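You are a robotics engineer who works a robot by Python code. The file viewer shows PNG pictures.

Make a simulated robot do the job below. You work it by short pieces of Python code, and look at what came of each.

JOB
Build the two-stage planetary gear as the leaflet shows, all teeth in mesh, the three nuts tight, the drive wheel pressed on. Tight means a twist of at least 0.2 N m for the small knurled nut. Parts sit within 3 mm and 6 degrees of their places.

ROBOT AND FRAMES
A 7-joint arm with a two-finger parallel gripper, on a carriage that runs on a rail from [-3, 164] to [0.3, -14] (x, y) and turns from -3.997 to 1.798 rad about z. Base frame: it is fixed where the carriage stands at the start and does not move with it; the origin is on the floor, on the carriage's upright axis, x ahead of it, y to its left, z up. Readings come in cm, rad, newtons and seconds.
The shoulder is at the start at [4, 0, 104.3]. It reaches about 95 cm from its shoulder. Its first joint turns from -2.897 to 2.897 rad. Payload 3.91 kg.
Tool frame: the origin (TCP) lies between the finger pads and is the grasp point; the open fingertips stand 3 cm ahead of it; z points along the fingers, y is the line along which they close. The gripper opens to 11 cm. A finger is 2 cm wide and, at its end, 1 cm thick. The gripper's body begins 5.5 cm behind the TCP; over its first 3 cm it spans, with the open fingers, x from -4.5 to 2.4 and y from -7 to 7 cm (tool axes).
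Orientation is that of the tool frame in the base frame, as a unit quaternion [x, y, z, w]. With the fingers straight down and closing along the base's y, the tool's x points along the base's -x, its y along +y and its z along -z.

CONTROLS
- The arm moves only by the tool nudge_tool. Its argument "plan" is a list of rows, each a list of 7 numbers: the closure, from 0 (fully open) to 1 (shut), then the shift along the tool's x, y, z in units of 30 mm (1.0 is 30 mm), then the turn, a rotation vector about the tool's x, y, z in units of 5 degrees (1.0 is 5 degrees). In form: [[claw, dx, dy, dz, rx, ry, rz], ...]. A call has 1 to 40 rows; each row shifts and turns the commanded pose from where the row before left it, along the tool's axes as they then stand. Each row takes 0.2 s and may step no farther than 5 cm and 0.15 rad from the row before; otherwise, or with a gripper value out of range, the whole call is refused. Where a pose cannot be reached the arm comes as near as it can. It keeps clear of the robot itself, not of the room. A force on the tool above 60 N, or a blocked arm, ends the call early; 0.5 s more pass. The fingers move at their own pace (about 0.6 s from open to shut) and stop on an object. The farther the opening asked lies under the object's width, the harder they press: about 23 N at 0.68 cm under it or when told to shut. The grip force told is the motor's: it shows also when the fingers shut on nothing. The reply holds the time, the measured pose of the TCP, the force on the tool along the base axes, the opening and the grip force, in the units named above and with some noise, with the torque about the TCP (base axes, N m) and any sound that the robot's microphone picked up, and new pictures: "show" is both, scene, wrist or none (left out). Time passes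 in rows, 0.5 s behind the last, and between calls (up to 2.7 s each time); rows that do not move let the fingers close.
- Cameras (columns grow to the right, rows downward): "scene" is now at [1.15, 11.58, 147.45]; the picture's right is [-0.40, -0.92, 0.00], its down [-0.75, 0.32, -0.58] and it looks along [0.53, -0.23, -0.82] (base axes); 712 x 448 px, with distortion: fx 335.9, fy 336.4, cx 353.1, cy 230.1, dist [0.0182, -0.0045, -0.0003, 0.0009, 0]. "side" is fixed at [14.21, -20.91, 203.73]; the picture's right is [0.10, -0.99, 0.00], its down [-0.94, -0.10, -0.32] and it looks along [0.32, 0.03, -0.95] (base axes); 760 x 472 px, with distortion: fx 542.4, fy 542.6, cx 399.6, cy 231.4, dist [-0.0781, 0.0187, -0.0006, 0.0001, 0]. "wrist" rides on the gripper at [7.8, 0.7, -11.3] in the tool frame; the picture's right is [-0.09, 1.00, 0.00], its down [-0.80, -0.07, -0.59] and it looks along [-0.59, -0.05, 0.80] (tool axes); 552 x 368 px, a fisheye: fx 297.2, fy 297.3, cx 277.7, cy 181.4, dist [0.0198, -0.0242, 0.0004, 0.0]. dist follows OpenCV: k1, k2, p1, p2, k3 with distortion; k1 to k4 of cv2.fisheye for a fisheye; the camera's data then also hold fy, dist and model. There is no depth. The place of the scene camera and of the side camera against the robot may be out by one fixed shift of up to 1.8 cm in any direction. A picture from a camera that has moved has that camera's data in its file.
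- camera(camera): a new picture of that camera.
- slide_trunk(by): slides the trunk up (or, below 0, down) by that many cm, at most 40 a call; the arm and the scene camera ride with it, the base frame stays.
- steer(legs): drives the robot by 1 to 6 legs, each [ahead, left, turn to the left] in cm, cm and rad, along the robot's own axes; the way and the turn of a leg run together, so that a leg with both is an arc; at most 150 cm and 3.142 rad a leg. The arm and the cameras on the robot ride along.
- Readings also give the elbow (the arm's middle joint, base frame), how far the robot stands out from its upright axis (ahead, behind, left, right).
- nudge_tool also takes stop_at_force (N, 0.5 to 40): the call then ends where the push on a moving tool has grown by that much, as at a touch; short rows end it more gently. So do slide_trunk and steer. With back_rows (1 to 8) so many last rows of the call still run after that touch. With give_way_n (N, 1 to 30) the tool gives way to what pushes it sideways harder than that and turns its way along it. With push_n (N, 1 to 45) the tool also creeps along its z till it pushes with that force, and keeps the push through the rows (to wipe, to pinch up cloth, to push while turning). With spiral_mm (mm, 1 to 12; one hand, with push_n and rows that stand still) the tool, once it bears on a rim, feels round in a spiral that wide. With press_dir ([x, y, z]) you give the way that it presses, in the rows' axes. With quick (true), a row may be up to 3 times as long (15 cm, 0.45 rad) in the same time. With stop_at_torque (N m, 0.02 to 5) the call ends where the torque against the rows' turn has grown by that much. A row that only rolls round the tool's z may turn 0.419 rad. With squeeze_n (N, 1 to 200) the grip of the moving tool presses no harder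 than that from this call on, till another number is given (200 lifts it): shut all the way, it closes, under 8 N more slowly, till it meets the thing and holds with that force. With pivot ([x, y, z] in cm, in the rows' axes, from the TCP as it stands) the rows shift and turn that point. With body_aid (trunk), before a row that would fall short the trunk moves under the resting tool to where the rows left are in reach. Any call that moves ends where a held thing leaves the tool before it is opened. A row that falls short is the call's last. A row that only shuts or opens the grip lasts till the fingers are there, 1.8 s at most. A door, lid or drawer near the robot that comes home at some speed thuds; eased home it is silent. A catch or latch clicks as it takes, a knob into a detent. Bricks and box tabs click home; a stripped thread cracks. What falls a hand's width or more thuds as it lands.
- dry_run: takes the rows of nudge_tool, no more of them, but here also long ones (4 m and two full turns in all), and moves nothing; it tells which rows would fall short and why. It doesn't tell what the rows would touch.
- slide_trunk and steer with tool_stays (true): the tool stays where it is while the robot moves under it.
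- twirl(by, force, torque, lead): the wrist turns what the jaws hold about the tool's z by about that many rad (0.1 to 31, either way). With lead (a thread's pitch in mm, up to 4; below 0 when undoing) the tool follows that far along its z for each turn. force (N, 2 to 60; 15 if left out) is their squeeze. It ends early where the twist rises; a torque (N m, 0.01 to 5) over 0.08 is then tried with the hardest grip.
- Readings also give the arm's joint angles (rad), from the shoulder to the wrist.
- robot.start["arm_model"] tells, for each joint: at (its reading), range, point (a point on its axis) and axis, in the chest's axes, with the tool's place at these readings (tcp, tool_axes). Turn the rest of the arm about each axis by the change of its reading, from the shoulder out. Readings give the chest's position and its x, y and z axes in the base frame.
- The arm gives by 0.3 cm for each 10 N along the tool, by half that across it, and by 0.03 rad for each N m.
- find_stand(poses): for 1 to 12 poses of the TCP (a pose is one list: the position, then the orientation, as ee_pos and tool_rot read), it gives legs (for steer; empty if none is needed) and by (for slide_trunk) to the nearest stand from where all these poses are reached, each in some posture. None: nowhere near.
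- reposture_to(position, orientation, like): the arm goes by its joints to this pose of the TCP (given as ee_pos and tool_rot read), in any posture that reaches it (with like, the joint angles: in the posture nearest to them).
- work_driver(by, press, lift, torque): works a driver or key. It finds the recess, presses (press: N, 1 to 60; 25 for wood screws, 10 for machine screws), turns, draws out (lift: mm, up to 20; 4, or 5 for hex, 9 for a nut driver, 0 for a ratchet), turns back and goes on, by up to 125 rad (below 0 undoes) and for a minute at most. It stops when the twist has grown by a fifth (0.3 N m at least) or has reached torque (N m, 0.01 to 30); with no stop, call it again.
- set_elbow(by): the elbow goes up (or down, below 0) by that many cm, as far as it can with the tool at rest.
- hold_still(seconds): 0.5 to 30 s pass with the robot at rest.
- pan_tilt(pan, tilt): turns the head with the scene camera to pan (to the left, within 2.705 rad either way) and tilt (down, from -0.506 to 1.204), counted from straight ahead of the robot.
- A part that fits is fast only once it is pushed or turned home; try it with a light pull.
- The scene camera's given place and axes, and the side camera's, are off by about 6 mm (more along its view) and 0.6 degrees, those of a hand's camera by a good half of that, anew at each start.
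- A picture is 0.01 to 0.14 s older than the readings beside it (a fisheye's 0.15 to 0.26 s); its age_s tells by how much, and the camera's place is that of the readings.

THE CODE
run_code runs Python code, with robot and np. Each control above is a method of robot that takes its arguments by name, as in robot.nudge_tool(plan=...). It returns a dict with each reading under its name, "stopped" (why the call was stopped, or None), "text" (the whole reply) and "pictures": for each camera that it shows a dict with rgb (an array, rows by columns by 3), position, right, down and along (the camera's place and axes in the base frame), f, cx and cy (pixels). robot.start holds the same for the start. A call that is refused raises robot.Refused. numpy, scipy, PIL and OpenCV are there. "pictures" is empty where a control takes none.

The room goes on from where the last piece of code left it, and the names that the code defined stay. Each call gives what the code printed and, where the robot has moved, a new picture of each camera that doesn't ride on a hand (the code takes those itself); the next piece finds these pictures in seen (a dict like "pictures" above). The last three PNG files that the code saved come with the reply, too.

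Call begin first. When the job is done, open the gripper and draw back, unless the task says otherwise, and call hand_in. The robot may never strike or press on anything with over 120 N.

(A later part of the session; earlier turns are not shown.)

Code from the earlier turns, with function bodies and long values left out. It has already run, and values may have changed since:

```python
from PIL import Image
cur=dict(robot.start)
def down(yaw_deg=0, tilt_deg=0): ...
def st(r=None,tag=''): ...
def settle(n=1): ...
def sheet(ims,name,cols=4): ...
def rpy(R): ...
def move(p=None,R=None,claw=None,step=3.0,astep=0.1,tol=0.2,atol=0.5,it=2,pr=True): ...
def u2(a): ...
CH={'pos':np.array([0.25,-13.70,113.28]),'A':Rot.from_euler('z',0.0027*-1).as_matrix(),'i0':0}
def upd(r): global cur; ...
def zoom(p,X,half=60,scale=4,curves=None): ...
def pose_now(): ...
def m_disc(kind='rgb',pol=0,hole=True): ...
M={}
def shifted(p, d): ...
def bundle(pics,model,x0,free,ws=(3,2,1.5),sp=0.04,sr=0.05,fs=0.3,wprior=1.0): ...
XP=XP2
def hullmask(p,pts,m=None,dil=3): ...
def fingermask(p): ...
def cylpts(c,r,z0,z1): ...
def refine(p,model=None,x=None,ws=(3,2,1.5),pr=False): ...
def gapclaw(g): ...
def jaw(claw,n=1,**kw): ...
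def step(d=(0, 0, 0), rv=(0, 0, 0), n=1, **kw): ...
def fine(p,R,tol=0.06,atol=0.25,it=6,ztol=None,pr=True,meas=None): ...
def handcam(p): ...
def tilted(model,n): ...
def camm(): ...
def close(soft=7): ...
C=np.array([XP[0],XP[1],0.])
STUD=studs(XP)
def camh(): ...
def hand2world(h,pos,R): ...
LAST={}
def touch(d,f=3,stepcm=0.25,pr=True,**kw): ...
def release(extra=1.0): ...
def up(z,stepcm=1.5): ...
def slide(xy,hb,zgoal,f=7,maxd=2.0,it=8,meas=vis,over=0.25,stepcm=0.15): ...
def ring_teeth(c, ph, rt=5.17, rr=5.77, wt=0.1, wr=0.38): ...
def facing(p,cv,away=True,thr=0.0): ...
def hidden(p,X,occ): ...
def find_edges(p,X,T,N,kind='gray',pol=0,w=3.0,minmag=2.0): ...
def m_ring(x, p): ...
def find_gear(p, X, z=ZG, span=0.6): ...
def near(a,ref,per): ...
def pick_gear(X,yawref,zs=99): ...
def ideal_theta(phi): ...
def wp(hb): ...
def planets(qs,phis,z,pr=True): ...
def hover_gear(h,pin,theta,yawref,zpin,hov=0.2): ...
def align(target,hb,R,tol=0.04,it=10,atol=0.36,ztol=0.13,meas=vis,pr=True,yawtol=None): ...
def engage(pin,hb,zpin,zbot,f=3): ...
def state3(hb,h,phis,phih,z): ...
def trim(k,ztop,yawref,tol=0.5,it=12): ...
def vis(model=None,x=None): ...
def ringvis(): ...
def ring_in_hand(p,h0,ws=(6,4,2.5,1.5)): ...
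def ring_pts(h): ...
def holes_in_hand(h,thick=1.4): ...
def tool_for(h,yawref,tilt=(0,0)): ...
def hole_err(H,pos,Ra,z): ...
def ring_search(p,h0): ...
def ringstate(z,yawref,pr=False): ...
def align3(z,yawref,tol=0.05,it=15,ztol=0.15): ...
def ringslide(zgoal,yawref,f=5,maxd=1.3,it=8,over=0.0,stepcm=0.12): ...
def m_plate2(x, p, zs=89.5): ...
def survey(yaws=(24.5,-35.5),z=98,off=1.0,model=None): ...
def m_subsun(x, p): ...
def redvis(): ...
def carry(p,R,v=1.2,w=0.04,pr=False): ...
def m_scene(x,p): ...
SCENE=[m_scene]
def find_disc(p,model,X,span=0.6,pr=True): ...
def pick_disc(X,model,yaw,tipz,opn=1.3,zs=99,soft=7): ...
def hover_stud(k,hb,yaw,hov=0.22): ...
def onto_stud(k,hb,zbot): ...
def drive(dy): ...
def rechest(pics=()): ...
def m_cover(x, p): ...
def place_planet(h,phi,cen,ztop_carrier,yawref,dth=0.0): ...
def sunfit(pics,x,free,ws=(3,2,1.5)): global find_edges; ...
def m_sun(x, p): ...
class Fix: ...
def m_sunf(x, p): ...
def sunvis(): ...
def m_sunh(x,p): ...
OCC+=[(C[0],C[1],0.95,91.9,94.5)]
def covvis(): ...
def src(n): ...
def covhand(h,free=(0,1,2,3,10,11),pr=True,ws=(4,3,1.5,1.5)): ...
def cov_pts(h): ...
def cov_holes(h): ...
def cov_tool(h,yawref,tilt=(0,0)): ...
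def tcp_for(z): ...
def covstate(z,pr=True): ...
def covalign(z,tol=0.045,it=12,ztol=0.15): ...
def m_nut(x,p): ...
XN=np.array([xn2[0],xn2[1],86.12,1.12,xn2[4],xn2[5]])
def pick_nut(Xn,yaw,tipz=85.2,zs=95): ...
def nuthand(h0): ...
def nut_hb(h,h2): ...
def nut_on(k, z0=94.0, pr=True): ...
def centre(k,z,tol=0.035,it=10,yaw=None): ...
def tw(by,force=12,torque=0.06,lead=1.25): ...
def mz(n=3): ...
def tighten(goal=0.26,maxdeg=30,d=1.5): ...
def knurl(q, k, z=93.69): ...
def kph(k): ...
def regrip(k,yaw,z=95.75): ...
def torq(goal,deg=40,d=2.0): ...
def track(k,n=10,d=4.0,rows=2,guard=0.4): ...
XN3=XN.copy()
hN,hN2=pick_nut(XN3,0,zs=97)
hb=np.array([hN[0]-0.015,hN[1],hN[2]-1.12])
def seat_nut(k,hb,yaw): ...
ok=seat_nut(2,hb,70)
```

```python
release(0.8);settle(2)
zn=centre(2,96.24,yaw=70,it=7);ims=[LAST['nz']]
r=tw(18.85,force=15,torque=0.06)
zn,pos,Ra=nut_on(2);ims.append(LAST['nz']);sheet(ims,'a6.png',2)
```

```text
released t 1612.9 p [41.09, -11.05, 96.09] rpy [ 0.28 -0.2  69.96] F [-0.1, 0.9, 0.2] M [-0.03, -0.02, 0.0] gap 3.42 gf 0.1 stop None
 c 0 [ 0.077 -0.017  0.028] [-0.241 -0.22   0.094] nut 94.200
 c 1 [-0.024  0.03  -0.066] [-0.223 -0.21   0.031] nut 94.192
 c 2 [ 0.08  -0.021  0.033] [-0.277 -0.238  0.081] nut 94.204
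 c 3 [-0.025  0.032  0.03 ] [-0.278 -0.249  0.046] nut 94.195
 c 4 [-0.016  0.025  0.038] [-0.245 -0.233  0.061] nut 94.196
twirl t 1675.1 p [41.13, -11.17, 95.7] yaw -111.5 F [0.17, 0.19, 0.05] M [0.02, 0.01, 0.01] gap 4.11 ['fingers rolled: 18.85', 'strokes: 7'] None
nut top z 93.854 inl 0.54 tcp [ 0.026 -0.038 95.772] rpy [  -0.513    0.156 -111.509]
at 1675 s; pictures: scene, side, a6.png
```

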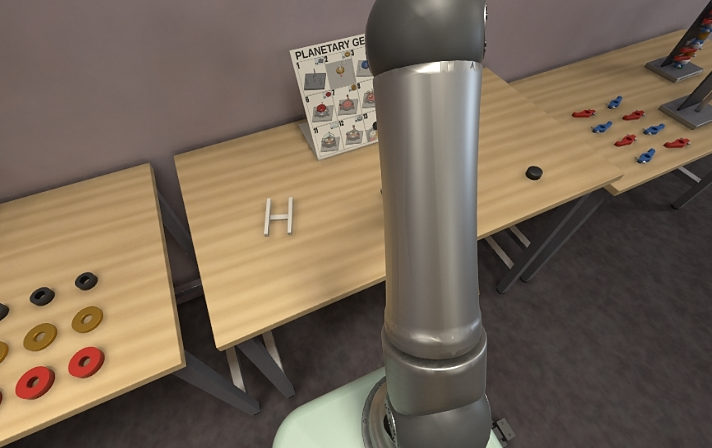

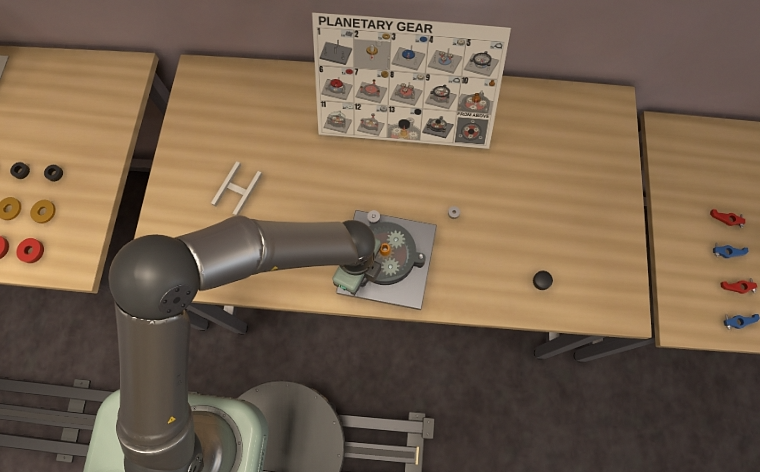

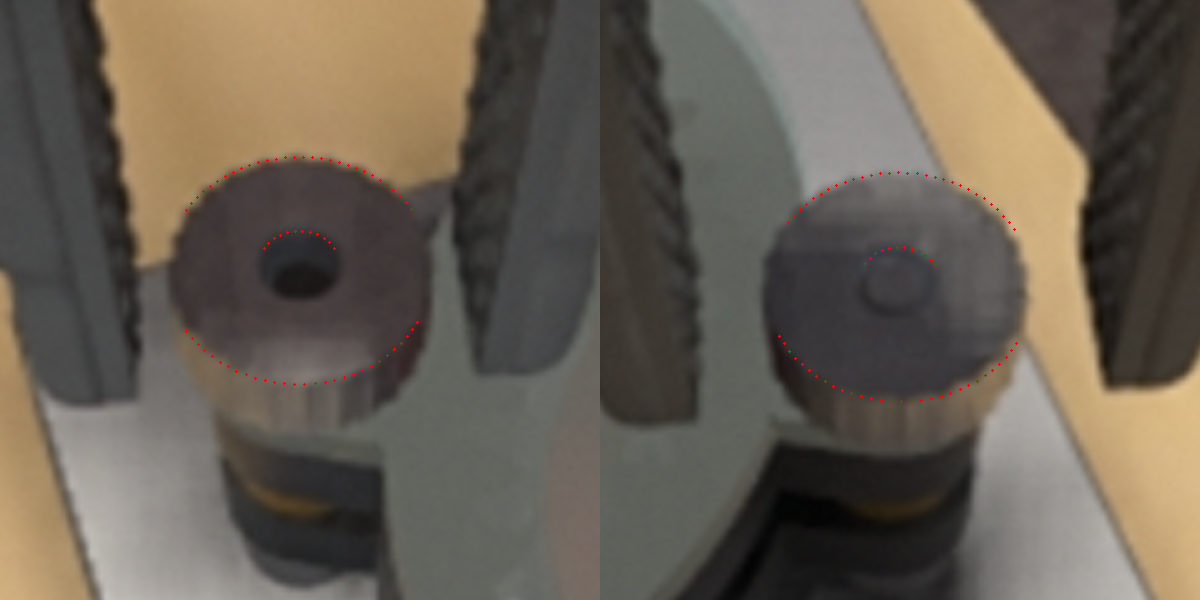

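```python
centre(2,95.9,tol=0.05,it=4)
r=tw(8,force=22,torque=0.3)
move([STUD[2][0],STUD[2][1],95.8],down(-20),pr=False)
move([STUD[2][0],STUD[2][1],95.8],down(70),pr=False)
zn=centre(2,95.75,0.05,5,yaw=70);ims.append(LAST['nz']);sheet([ims[0],ims[-1]],'a6.png',2)
```

```text
c 0 [-0.021  0.024  0.125] [-0.335 -0.408 -0.001] nut 93.847
 c 1 [-0.007 -0.003  0.023] [ 0.331 -0.107 -0.   ] nut 93.852
twirl t 1708.7 p [41.15, -11.08, 95.68] yaw -138.2 F [-0.01, 0.18, -0.08] M [0.0, 0.02, -0.02] gap 4.12 ['fingers rolled: 6.301', 'strokes: 5', 'stopped: the twist at the wrist rose to the torque asked for'] the twist at the wrist rose to the torque asked for
 c 0 [-0.116  0.019 -0.182] [ 0.319 -0.122 -0.163] nut 93.704
 c 1 [-0.114  0.017 -0.07 ] [ 0.357 -0.084 -0.103] nut 93.705
 c 2 [-0.056  0.131  0.028] [-0.12   0.133 -0.134] nut 93.685
 c 3 [-0.107  0.025  0.022] [-0.107  0.125 -0.18 ] nut 93.703
 c 4 [-0.011 -0.017  0.021] [-0.104  0.137 -0.149] nut 93.696
at 1722 s; pictures: scene, side, a6.png
```

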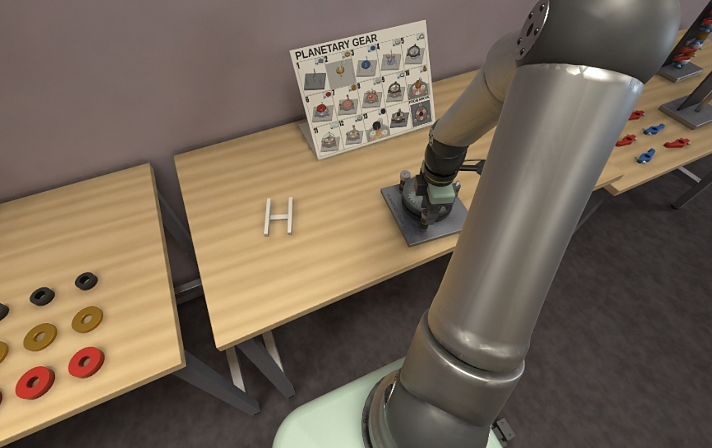

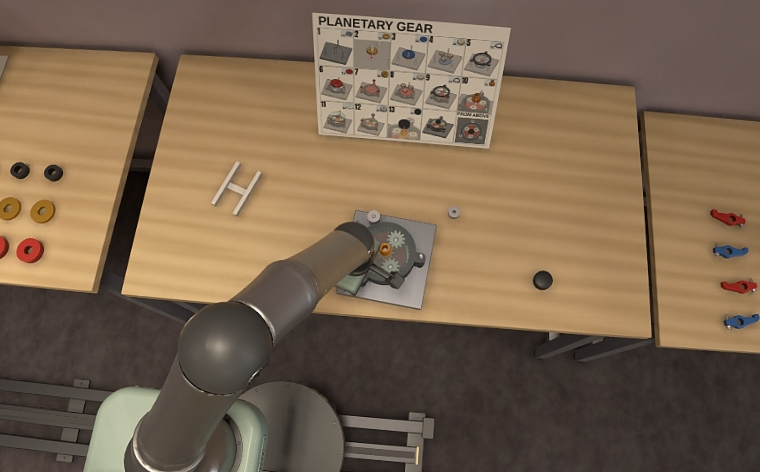

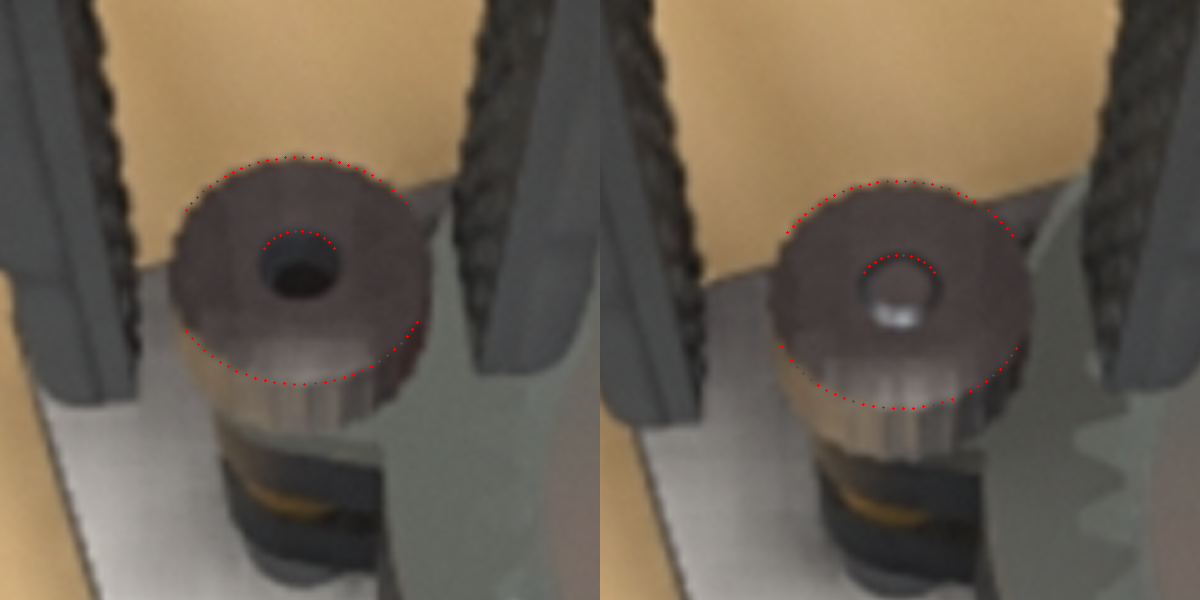

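```python
close(7);track(2,16)
```

```text
closed t 1724.7 p [41.1, -11.07, 95.69] rpy [-0.13 -0.19 69.89] F [0.4, -0.4, -0.3] M [0.0, -0.06, -0.01] gap 2.62 gf 22.2 stop None
  hand  4.0 Mz 0.31 gap 2.62 nut [ 1.6 -8.6] tot -8.6 [1.3 2.3] F [-0.8, -0.8, -0.7] []
  hand  8.0 Mz 0.25 gap 2.63 nut [-5.1 -0.5] tot -9.1 [0.8 2.4] F [0.6, 0.5, 0.4] []
  hand 12.0 Mz 0.2 gap 2.66 nut [-2.7  3.5] tot -5.6 [0.8 2.6] F [-3.8, -0.5, -0.1] []
  hand 16.0 Mz 0.18 gap 2.67 nut [ 1.2 -1.2] tot -6.8 [0.8 2.4] F [-2.5, 0.6, -0.7] []
  hand 20.0 Mz 0.05 gap 2.67 nut [ 2.  -4.8] tot -11.7 [0.3 2.3] F [0.0, -2.6, 0.4] []
  hand 24.0 Mz 0.09 gap 2.66 nut [-0.7  2.5] tot -9.2 [0.1 3.6] F [-0.1, -1.1, 0.7] []
  hand 28.0 Mz 0.0 gap 2.62 nut [-4.6  4.1] tot -5.1 [0.1 2.4] F [0.2, -1.0, -0.3] []
  hand 32.0 Mz 0.17 gap 2.64 nut [-0.7 -4.4] tot -9.5 [0.  2.3] F [0.1, -0.5, -0.1] []
  hand 36.0 Mz 0.27 gap 2.64 nut [-8.7 -0.6] tot -10.1 [0.2 2.1] F [-1.0, 0.2, 2.9] []
  hand 40.0 Mz 0.32 gap 2.63 nut [-2.6  0.9] tot -9.2 [0.2 1.9] F [-0.2, 0.6, -0.6] []
  hand 44.0 Mz 0.23 gap 2.63 nut [-9.1 -4. ] tot -13.2 [0.1 1.9] F [2.1, -1.5, 0.2] []
  hand 48.0 Mz 0.17 gap 2.64 nut [-8.8  3.1] tot -10.2 [0.3 0.8] F [1.6, -2.8, 0.5] []
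  hand 52.0 Mz 0.13 gap 2.65 nut [ 0.6 -1.6] tot -11.8 [0.2 1. ] F [1.3, -1.3, -0.4] []
  hand 56.0 Mz 0.11 gap 2.65 nut [ 2.9 -1.8] tot -13.6 [0.2 0.7] F [0.2, -1.3, -0.3] []
  hand 60.0 Mz 0.02 gap 2.66 nut [-0.1  2.1] tot -11.5 [0.3 0.6] F [-0.8, -2.4, -0.1] []
  hand 64.0 Mz 0.02 gap 2.64 nut [-10.    1.1] tot -10.4 [0.2 0.7] F [-0.1, -2.4, -0.3] []
at 1736 s; pictures: scene, side
```

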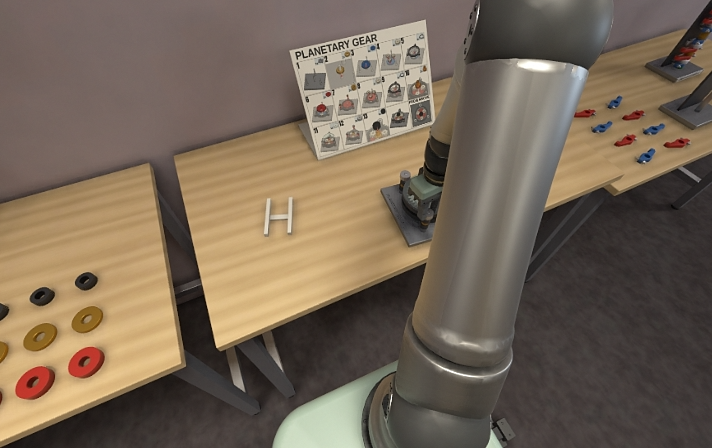

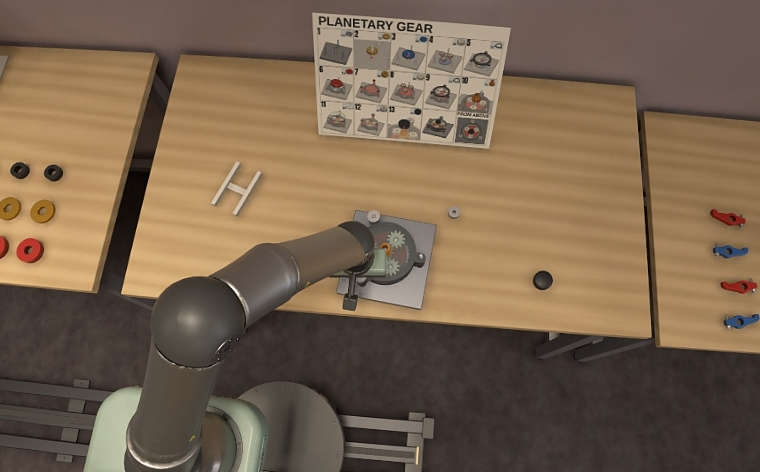

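```python
release(1.2);up(103)
OCC.append((STUD[2][0],STUD[2][1],1.3,92.55,93.65))
move([50,0,104],down(0),claw=0,pr=False)
drive(-28)
pics=[]
for yaw,pt in ((0,[48,-18,101]),(-35,[50,-20,100]),(30,[50,-14,100])):
    move(pt,down(yaw),pr=False);pics.append(camh())
rechest(pics)
for p in pics:
    q=refine(p,SCENE[0],XP,pr=True)
print(CH['pos'],cur['joint angles'],cur['elbow'])
Image.fromarray(zoom(q,C+[0,0,92],170,3,m_scene(XP,q))).save('a8.png')
```

```text
released t 1736.5 p [41.17, -11.16, 95.64] rpy [ 0.11 -0.01  5.96] F [0.0, -0.2, -0.2] M [-0.03, -0.01, -0.05] gap 3.82 gf 0.0 stop None
drive t 1741.8 p [50.51, -28.15, 103.81] rpy [ 0.34  0.   -0.11] F [0.0, -0.1, -0.3] M [0.0, 0.0, 0.05] gap 11.01 gf 0.1 stop None
[0.54, -13.86, -0.004] [0.23, -13.83, 113.29] [[1.0, -0.0053, 0.0001], [0.0053, 1.0, 0.0], [-0.0001, 0.0, 1.0]]
10 from ee [  0.299 -13.763 113.321] [0.048 0.085 0.041] chest read [  0.248 -13.764 113.356] [0.006 0.095 0.054] rot [0.01  0.026 0.015] [0.039 0.094 0.056] yaw [-0.    -0.    -0.005]
refine [ 0.059 -0.032  0.038 -0.003 -0.031 -0.005] {'mad': np.float64(0.2563492687952742), 'n': 761}
refine [ 0.018 -0.051  0.068  0.005 -0.011  0.009] {'mad': np.float64(0.2885957814932338), 'n': 657}
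refine [ 0.071 -0.021  0.108 -0.006 -0.021  0.011] {'mad': np.float64(0.2555510982656979), 'n': 706}
[  0.299 -13.763 113.321] [0.168, 0.454, 0.201, 2.011, -0.136, 0.688, -0.412] [23.93, -16.85, 145.79]
at 1752 s; pictures: scene, side, a8.png
```

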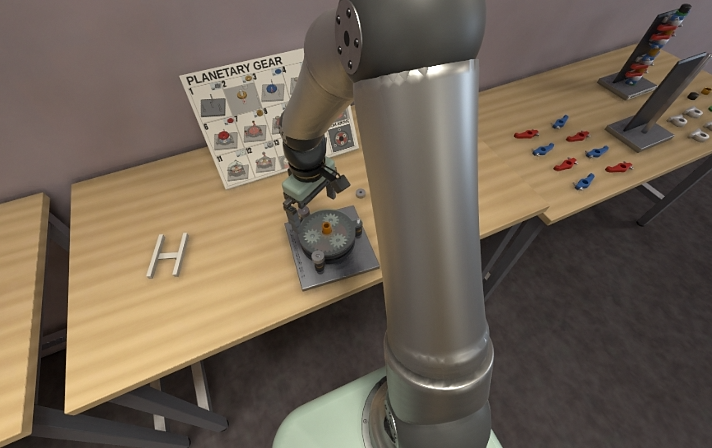

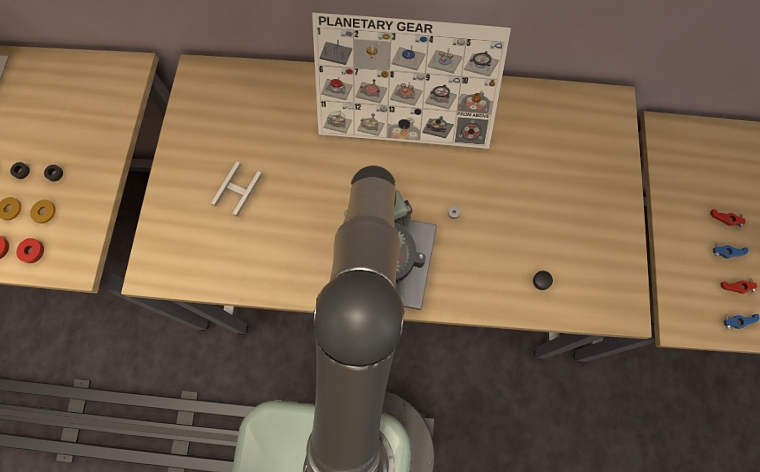

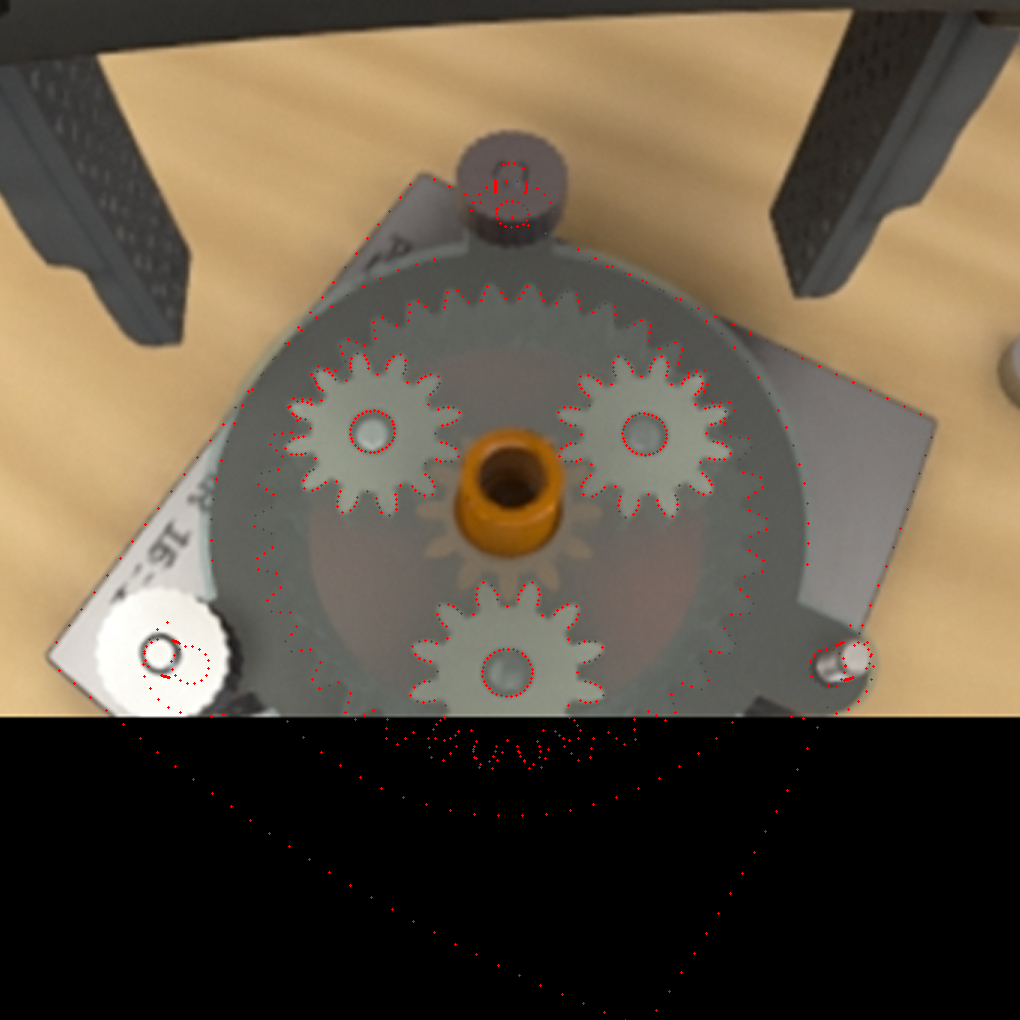

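```python
XN1=XN.copy();XN1[:2]=[60.28,-30.33]
hN,hN2=pick_nut(XN1,-10,zs=100)
Image.fromarray(LAST['hand']).save('a3.png');st()
```

```text
found [ 60.251 -30.296  86.12 ] inl 0.83 n 95
found [ 60.232 -30.266  86.12 ] inl 0.80 n 95
fine 3 err [-0.038  0.022 -0.072] [-0.008  0.142 -0.21 ] F [0.5, -0.5, 1.1]
touch [ 60.21 -30.17  88.17] F [0.1, 0.4, 1.9] M [0.0, -0.02, 0.01] gap 3.97 |  | []
found [ 60.17  -30.256  86.12 ] inl 0.70 n 90
offset [-0.057 -0.081] -0.03470766720077734 [ 0.025 -0.004 -9.784]
found [ 60.297 -30.254  86.12 ] inl 0.77 n 92
offset [0.066 0.001] -0.07548840864738793 [ 0.044 -0.115 -9.79 ]
found [ 60.293 -30.264  86.12 ] inl 0.70 n 92
offset [ 0.063 -0.014] -0.07542743162352394 [ 0.044 -0.115 -9.79 ]
found [ 60.336 -30.258  86.12 ] inl 0.78 n 93
offset [-0.019  0.032] 0.06515701536166318 [ 0.027 -0.124 -9.78 ]
closed t 1770.6 p [60.28, -30.32, 88.09] rpy [ 0.12 -0.1  -9.76] F [-0.9, 0.3, 0.2] M [-0.01, -0.03, -0.01] gap 2.61 gf 22.0 stop None
[-0.047  0.028 -1.984  1.12   1.38   0.419] n 62 / 96 mad 0.26 inl 0.51
[ 0.044  0.018 -2.142  1.12   1.38   0.419] n 62 / 96 mad 0.17 inl 0.58
 t 1772.3 p [60.31, -30.22, 92.24] rpy [ 0.12 -0.1  -9.76] F [0.2, -0.5, -0.3] M [-0.01, 0.01, 0.0] gap 2.61 gf 21.9 stop None
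at 1772 s; pictures: scene, side, a3.png
```

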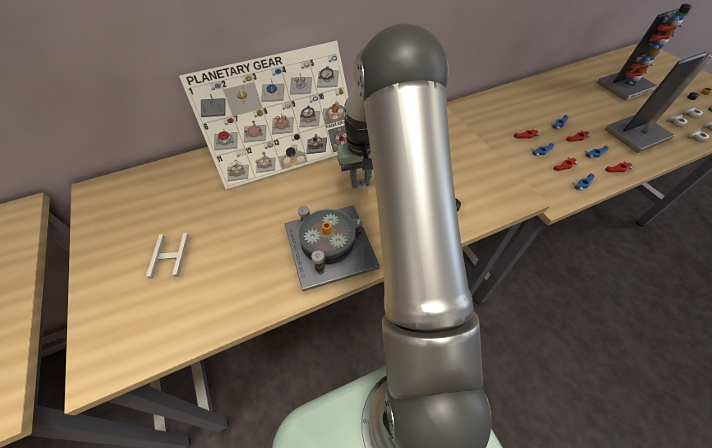

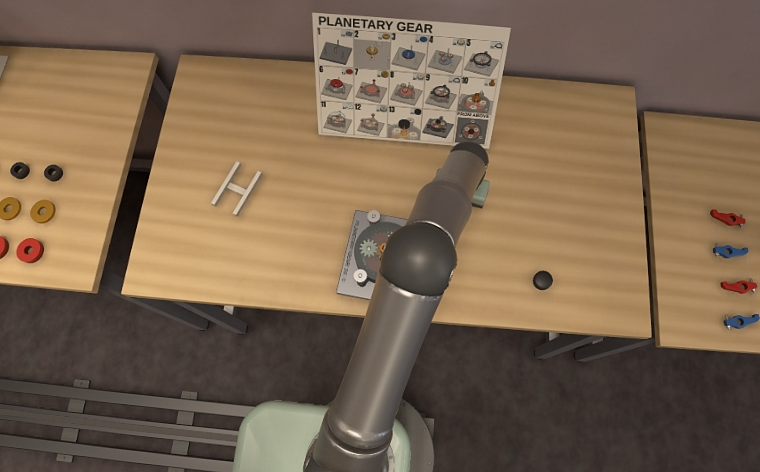

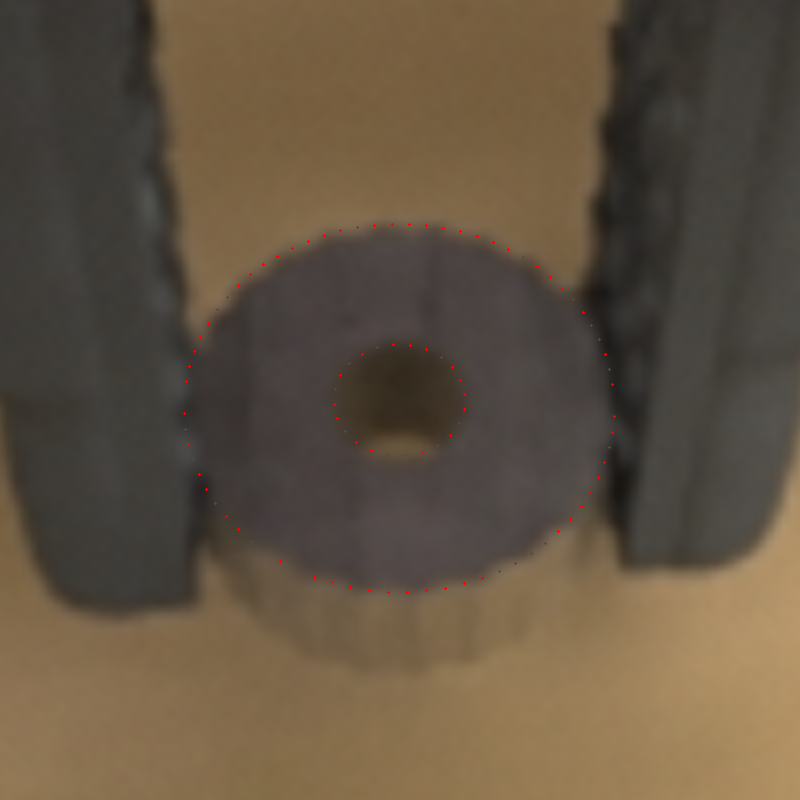

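```python
hb=np.array([hN[0]-0.015,0.02,hN[2]-1.12]);print(hb)
up(101)
ok=seat_nut(0,hb,-20);print(ok,cur['joint angles'])
Image.fromarray(zoom(LAST['q'],STUD[0]+[0,0,93.5],70,6)).save('a5.png')
```

```text
[-0.062  0.02  -3.104]
 al 0 [ 0.266 -0.132 -0.697] [-0.116  0.036  0.12 ] [0.4, -0.9, -0.1]
 al 1 [-0.036 -0.096 -0.099] [-0.11   0.074  0.167] [0.0, 0.5, -1.2]
 al 2 [-0.16  -0.055 -0.063] [-0.102  0.073  0.142] [0.4, 0.7, -0.9]
 al 3 [0.007 0.007 0.06 ] [-0.114  0.013  0.205] [-0.7, -0.3, -0.7]
touch [ 46.88 -23.49  96.22] F [0.0, -0.1, -0.1] M [0.05, 0.05, 0.0] gap 2.61 |  | []
  at [ 0.095 -0.081 -0.494] [-0.12, 0.03, -0.45]
touch [ 46.91 -23.35  96.13] F [2.9, 0.0, 0.0] M [0.0, -0.03, 0.0] gap 2.61 | stopped in row 4: the force on the tool changed by as much a | []
  at [ 0.057 -0.011 -0.669] [2.54, -0.39, -0.24]
True [0.187, 0.49, -0.035, 2.089, 0.035, 0.56, 0.098]
at 1786 s; pictures: scene, side, a5.png
```

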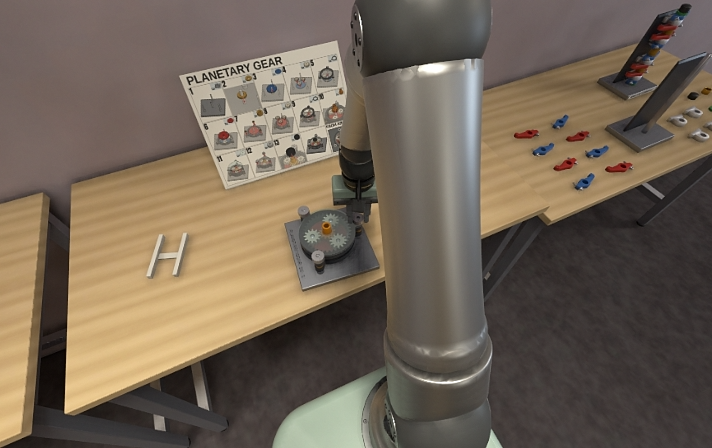

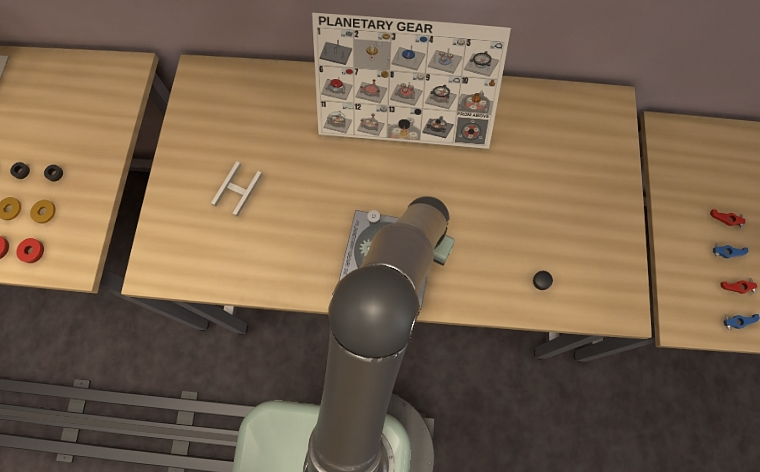

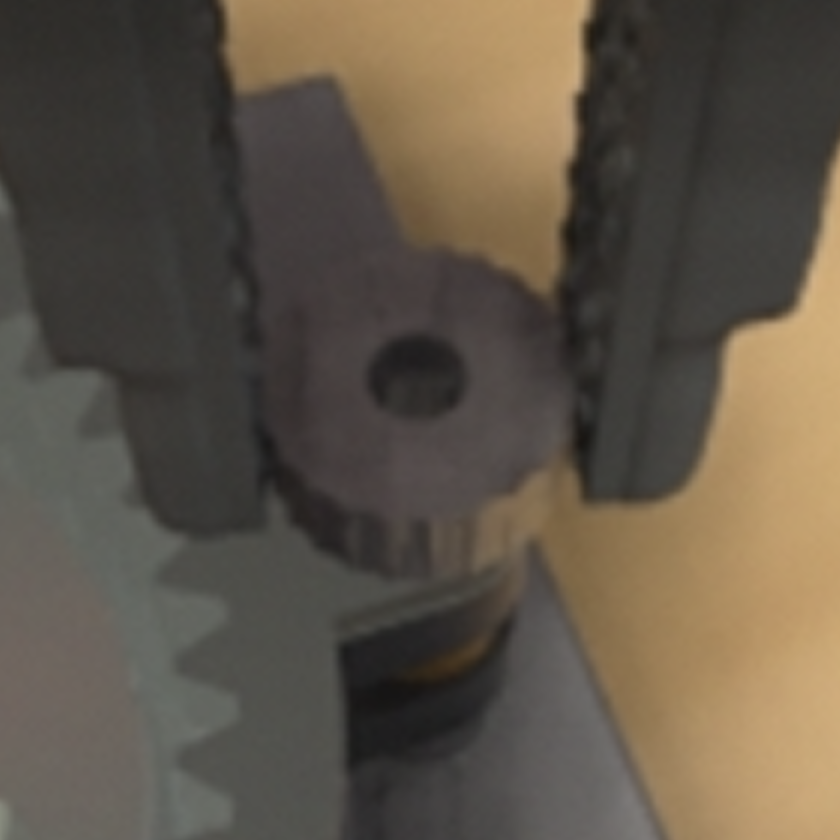

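```python
release(0.8);settle(2)
zn=centre(0,96.26,yaw=-20,it=7);ims=[LAST['nz']]
r=tw(18.85,force=15,torque=0.06)
zn,pos,Ra=nut_on(0);ims.append(LAST['nz']);sheet(ims,'a6.png',2)
```

```text
released t 1787.5 p [46.71, -23.36, 96.16] rpy [ -0.36   0.05 -20.15] F [-0.3, -0.2, 0.2] M [0.01, 0.01, 0.02] gap 3.4 gf 0.0 stop None
 c 0 [0.017 0.085 0.112] [ 0.395 -0.121  0.12 ] nut 94.236
 c 1 [-0.024  0.008  0.012] [-0.091  0.123  0.163] nut 94.234
twirl t 1849.1 p [46.68, -23.46, 95.78] yaw 159.5 F [0.06, 0.08, 0.12] M [-0.01, 0.01, 0.02] gap 4.13 ['fingers rolled: 18.85', 'strokes: 7'] None
nut top z 93.822 inl 0.83 tcp [-0.057  0.014 95.88 ] rpy [ -0.903   0.073 159.516]
at 1849 s; pictures: scene, side, a6.png
```

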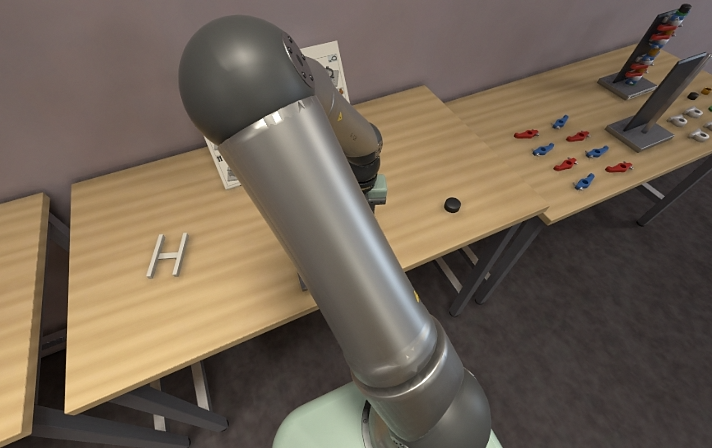

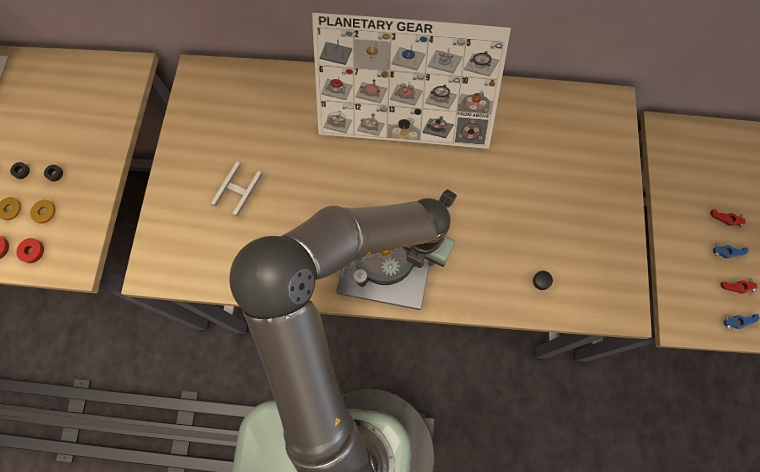

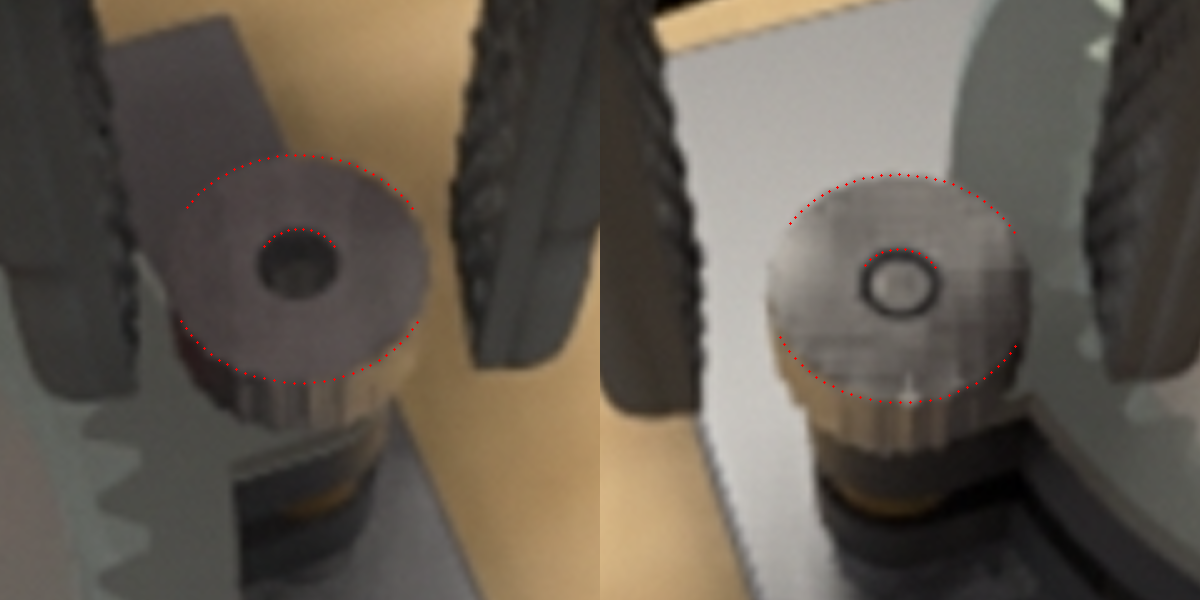

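```python
centre(0,95.9,tol=0.05,it=4)
r=tw(8,force=22,torque=0.3)
print(cur['joint angles'])
def unwind(k,yaw,z=95.8):
    y=rpy(pose_now()[1])[2];j7=cur['joint angles'][6]
    y=near(y,-20-np.degrees(j7),360);print('from',y)
    n=int(np.ceil(abs(yaw-y)/80))
    for a in np.linspace(y,yaw,n+1)[1:]: move([STUD[k][0],STUD[k][1],z],down(a),pr=False)
unwind(0,0)
zn=centre(0,95.75,0.05,5,yaw=0);ims.append(LAST['nz']);sheet([ims[0],ims[-1]],'a6.png',2)
print(cur['joint angles'])
```

```text
c 0 [ 0.045 -0.036  0.017] [-0.815  0.391 -0.001] nut 93.826
 c 1 [ 0.057 -0.023  0.028] [-0.36  0.17 -0.  ] nut 93.826
 c 2 [-0.006  0.047 -0.008] [ 0.139 -0.086 -0.   ] nut 93.822
twirl t 1889.3 p [46.72, -23.5, 95.78] yaw -73.0 F [0.14, -0.11, 0.18] M [0.0, 0.01, 0.02] gap 4.11 ['fingers rolled: 6.685', 'strokes: 5', 'stopped: the twist at the wrist rose to the torque asked for'] the twist at the wrist rose to the torque asked for
[-0.054, 0.52, -0.319, 2.091, 0.29, 0.572, 0.798]
from -73.04745849150552
 c 0 [-0.059 -0.172  0.073] [ 0.15   0.133 -0.055] nut 93.740
 c 1 [-0.028 -0.031 -0.009] [0.158 0.13  0.026] nut 93.724
[0.216, 0.497, 0.002, 2.094, -0.005, 0.548, -0.215]
at 1894 s; pictures: scene, side, a6.png
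```

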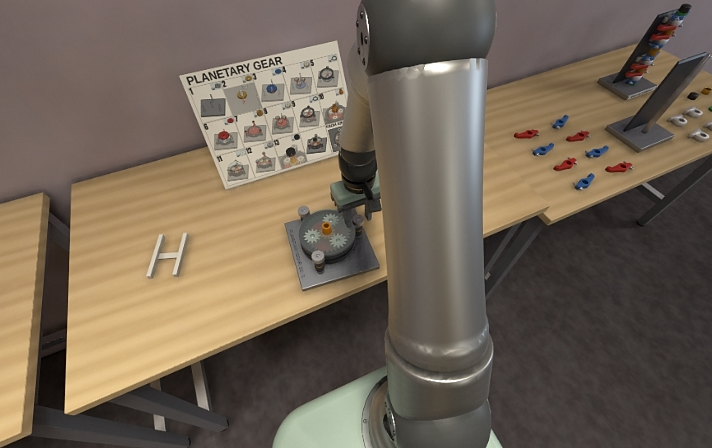

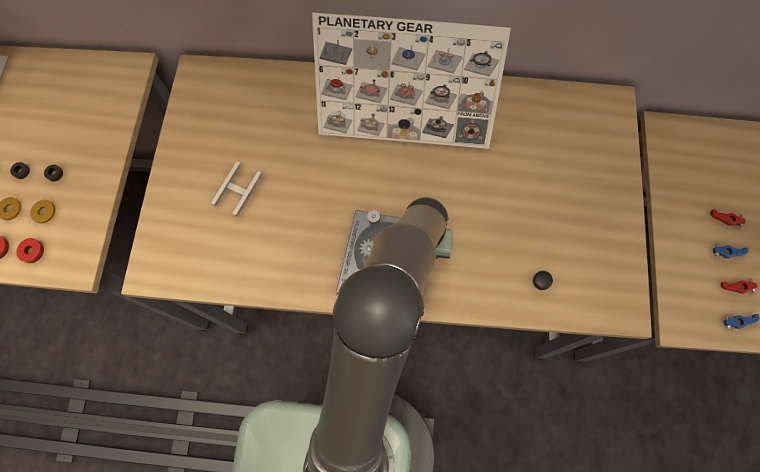

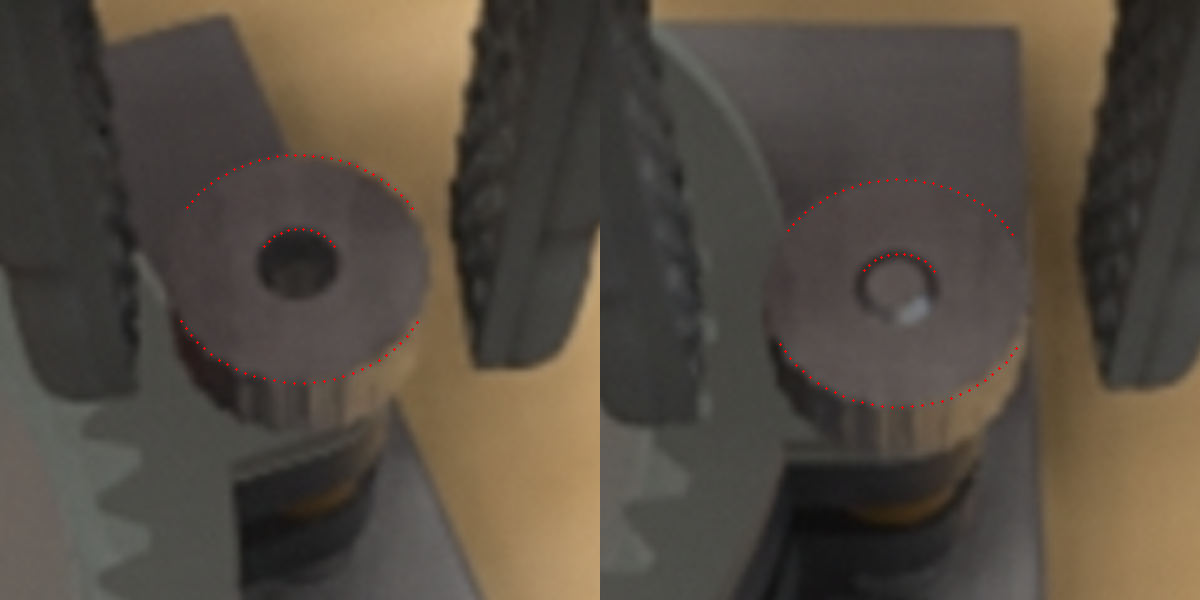

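```python
def twist_check(n=12,d=4.0):
    out=[]
    for i in range(n):
        r=upd(robot.nudge_tool(plan=[[1.0,0,0,0,0,0,d/5/2]]*2));out.append((r['moment'][2],r['finger_gap']))
        s=[l for l in r['text'].split('\n') if 'sound' in l or 'heard' in l]
        if s or r['stopped']: print(s,r['stopped']);break
    print(' Mz ',[o[0] for o in out]);print(' gap',[o[1] for o in out])
close(7);twist_check(14)
release(1.2);up(99.5)
OCC.append((STUD[0][0],STUD[0][1],1.3,92.55,93.65))
for k,yaw in ((1,40),(2,70)):
    move([STUD[k][0],STUD[k][1],99.5],down(yaw),pr=False)
    move([STUD[k][0],STUD[k][1],97.2],down(yaw),pr=False)
    centre(k,97.0,0.1,2,yaw);touch([0,0,-1.15],3,0.15);centre(k,95.75,0.05,4,yaw)
    close(7);twist_check(10);release(1.2);up(99.5)
```

```text
closed t 1896.3 p [46.73, -23.36, 95.6] rpy [-0.23 -0.11  0.  ] F [-0.3, -0.5, 0.6] M [0.01, 0.01, 0.02] gap 2.65 gf 22.2 stop None
 Mz  [0.06, 0.04, 0.18, 0.2, 0.22, 0.19, 0.12, 0.1, 0.05, 0.07, 0.15, 0.27, 0.18, 0.15]
 gap [2.65, 2.61, 2.61, 2.61, 2.68, 2.69, 2.69, 2.69, 2.64, 2.61, 2.61, 2.63, 2.65, 2.68]
released t 1907.2 p [46.79, -23.3, 95.85] rpy [ -0.26  -0.01 -55.79] F [0.8, 0.1, -0.4] M [0.01, 0.01, 0.0] gap 3.86 gf 0.0 stop None
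 c 0 [ 0.049 -0.025 -0.21 ] [-0.211 -0.021  0.416] nut 93.673
 c 1 [-0.051  0.025 -0.083] [-0.182 -0.123 -0.067] nut 93.662
touch [ 54.82 -12.23  96.  ] F [0.7, -0.6, 0.8] M [-0.01, 0.02, -0.01] gap 3.86 |  | []
 c 0 [-0.208 -0.116 -0.304] [-0.188 -0.03  -0.092] nut 93.671
 c 1 [-0.007  0.087 -0.027] [-0.192 -0.097 -0.094] nut 93.676
 c 2 [ 0.044 -0.048  0.088] [-0.175 -0.083 -0.064] nut 93.662
 c 3 [0.013 0.018 0.067] [-0.193 -0.049 -0.109] nut 93.676
closed t 1923.9 p [54.56, -12.4, 95.64] rpy [ 0.22 -0.08 40.13] F [-0.1, 0.2, 0.4] M [-0.03, 0.0, -0.01] gap 2.61 gf 22.3 stop None
 Mz  [0.21, 0.09, 0.12, 0.05, 0.14, 0.23, 0.25, 0.16, 0.18, 0.13]
 gap [2.67, 2.67, 2.66, 2.61, 2.61, 2.61, 2.61, 2.62, 2.67, 2.67]
released t 1931.2 p [54.52, -12.38, 95.62] rpy [ 0.   -0.34  0.  ] F [-0.2, 1.4, 0.8] M [-0.02, -0.03, -0.01] gap 3.86 gf 0.0 stop None
 c 0 [-0.05   0.028 -0.341] [ 0.19  -0.188  0.021] nut 93.699
 c 1 [0.023 0.044 0.077] [ 0.177 -0.2   -0.017] nut 93.678
touch [ 41.13 -11.08  95.68] F [-0.2, 0.1, -0.1] M [0.0, 0.0, -0.01] gap 3.86 |  | []
 c 0 [-0.012  0.057 -0.09 ] [ 0.211 -0.175 -0.004] nut 93.699
 c 1 [0.019 0.046 0.015] [ 0.2   -0.172 -0.01 ] nut 93.707
closed t 1944.2 p [41.17, -11.07, 95.69] rpy [ 0.06 -0.32 69.96] F [-0.2, 0.8, 0.5] M [0.01, -0.03, -0.03] gap 2.63 gf 22.3 stop None
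 Mz  [0.04, 0.2, 0.25, 0.24, 0.17, 0.17, 0.07, 0.02, 0.12, 0.29]
 gap [2.6, 2.59, 2.6, 2.66, 2.64, 2.65, 2.64, 2.66, 2.62, 2.62]
released t 1952.9 p [41.01, -11.18, 95.95] rpy [ 0.14  0.08 29.91] F [-0.9, 0.2, -0.9] M [-0.01, -0.01, -0.04] gap 3.81 gf 0.0 stop None
at 1954 s; pictures: scene, side
```

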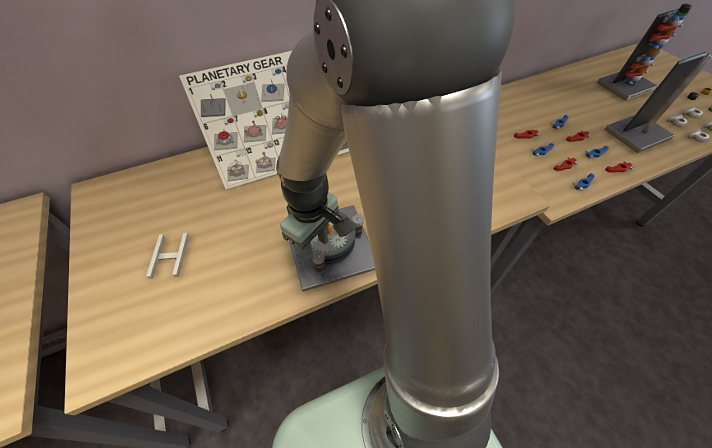

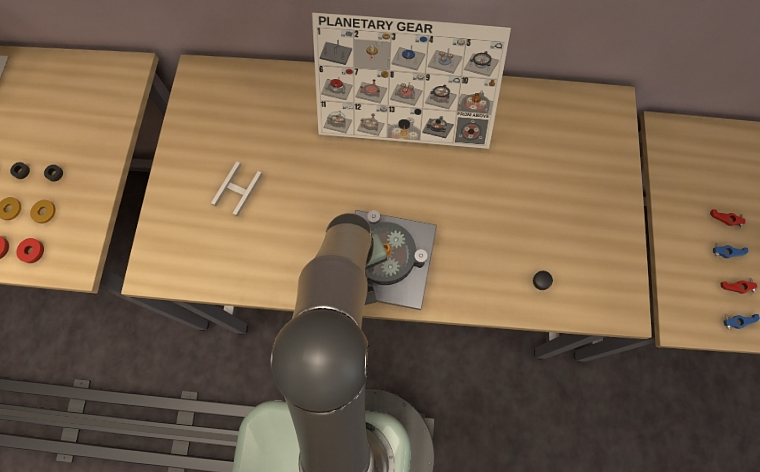

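```python
k,yaw=0,10
move([STUD[k][0],STUD[k][1],99.5],down(yaw),pr=False)
move([STUD[k][0],STUD[k][1],97.2],down(yaw),pr=False)
centre(k,97.0,0.1,2,yaw);touch([0,0,-1.15],3,0.15);centre(k,95.72,0.05,4,yaw)
close(7);r=torq(0.32,40,2.0);twist_check(14,3.0);release(1.2);up(101)
XW=np.array(M['wheel'],float);print(XW)
move([XW[0]-2,XW[1],101],down(-30),claw=0,pr=False)
ps=[]
for yaw,dist in ((-30,7),(-80,6),(20,6)):
    move(XW[:3]+[0,0,dist]-2.0*u2(yaw),down(yaw),claw=0,pr=False);ps.append(camh())
mw=m_disc('gray',-1,False)
xw,D,info=bundle(ps,mw,XW,[0,1,2,3,4],ws=(3,2,1.5,1.5));print(xw,D,info)
sheet([zoom(shifted(p,d),xw[:3]-[0,0,0.4],60,4.5,mw(xw,shifted(p,d))) for p,d in zip(ps,D)]+[np.clip(255*(zoom(shifted(p,d),xw[:3]-[0,0,0.4],60,4.5)/255.)**0.5,0,255).astype(np.uint8) for p,d in zip(ps,D)],'a9.png',3)
import os;print(sorted(os.listdir('.')))
```

```text
c 0 [-0.023 -0.1   -0.176] [ 0.215 -0.224 -0.132] nut 93.747
 c 1 [-0.014 -0.089 -0.184] [ 0.205 -0.249 -0.116] nut 93.750
 c 2 [-0.003 -0.086 -0.022] [ 0.162 -0.258 -0.107] nut 93.734
touch [ 46.68 -23.24  95.77] F [0.5, 0.5, 0.0] M [-0.04, -0.02, 0.03] gap 3.81 |  | []
 c 0 [ 0.069 -0.132 -0.176] [ 0.15  -0.277 -0.186] nut 93.737
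 c 1 [ 0.051  0.027 -0.014] [ 0.192 -0.233 -0.177] nut 93.780
 c 2 [-0.056  0.058  0.003] [ 0.163 -0.273 -0.197] nut 93.766
 c 3 [ 0.053  0.012 -0.003] [ 0.183 -0.289 -0.208] nut 93.765
 c 4 [ 0.052  0.023 -0.013] [ 0.185 -0.283 -0.178] nut 93.770
closed t 1967.3 p [46.65, -23.45, 95.72] rpy [-0.07  0.47 10.21] F [-2.3, 1.1, 0.4] M [0.0, 0.03, 0.03] gap 2.65 gf 22.3 stop None
start 0.02 turned 39.9 M [0.01, -0.02, 0.14] F [0.9, 2.2, 0.0] gap 2.68 | None []
 Mz  [0.08, 0.06, 0.02, 0.08, 0.19, 0.27, 0.21, 0.19, 0.18, 0.14, 0.08, 0.04, 0.04, 0.08]
 gap [2.67, 2.66, 2.63, 2.63, 2.62, 2.63, 2.64, 2.65, 2.66, 2.66, 2.65, 2.68, 2.61, 2.61]
released t 1983.0 p [46.6, -23.49, 95.71] rpy [  0.09   0.07 -72.34] F [1.1, -0.1, 0.5] M [0.04, 0.0, 0.0] gap 3.82 gf 0.1 stop None
[ 45.974 -51.359  86.68    1.671   2.06    0.   ]
[ 45.97  -51.323  86.58    1.588   2.075   0.   ] [[ 0.005 -0.038  0.013 -0.009 -0.002 -0.002]
 [ 0.01   0.017 -0.01   0.004 -0.002  0.001]
 [-0.015  0.021 -0.004  0.004  0.003  0.001]] {'mad': np.float64(0.13714931064864122), 'n': 198}
['.link', '.mark', '.new', '.shown', 'a.png', 'a2.png', 'a3.png', 'a4.png', 'a5.png', 'a6.png', 'a7.png', 'a8.png', 'a9.png', 'b.png', 'c.png', 'now.json', 'pics', 'printed.txt']
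at 1999 s; pictures: scene, side, a9.png
```

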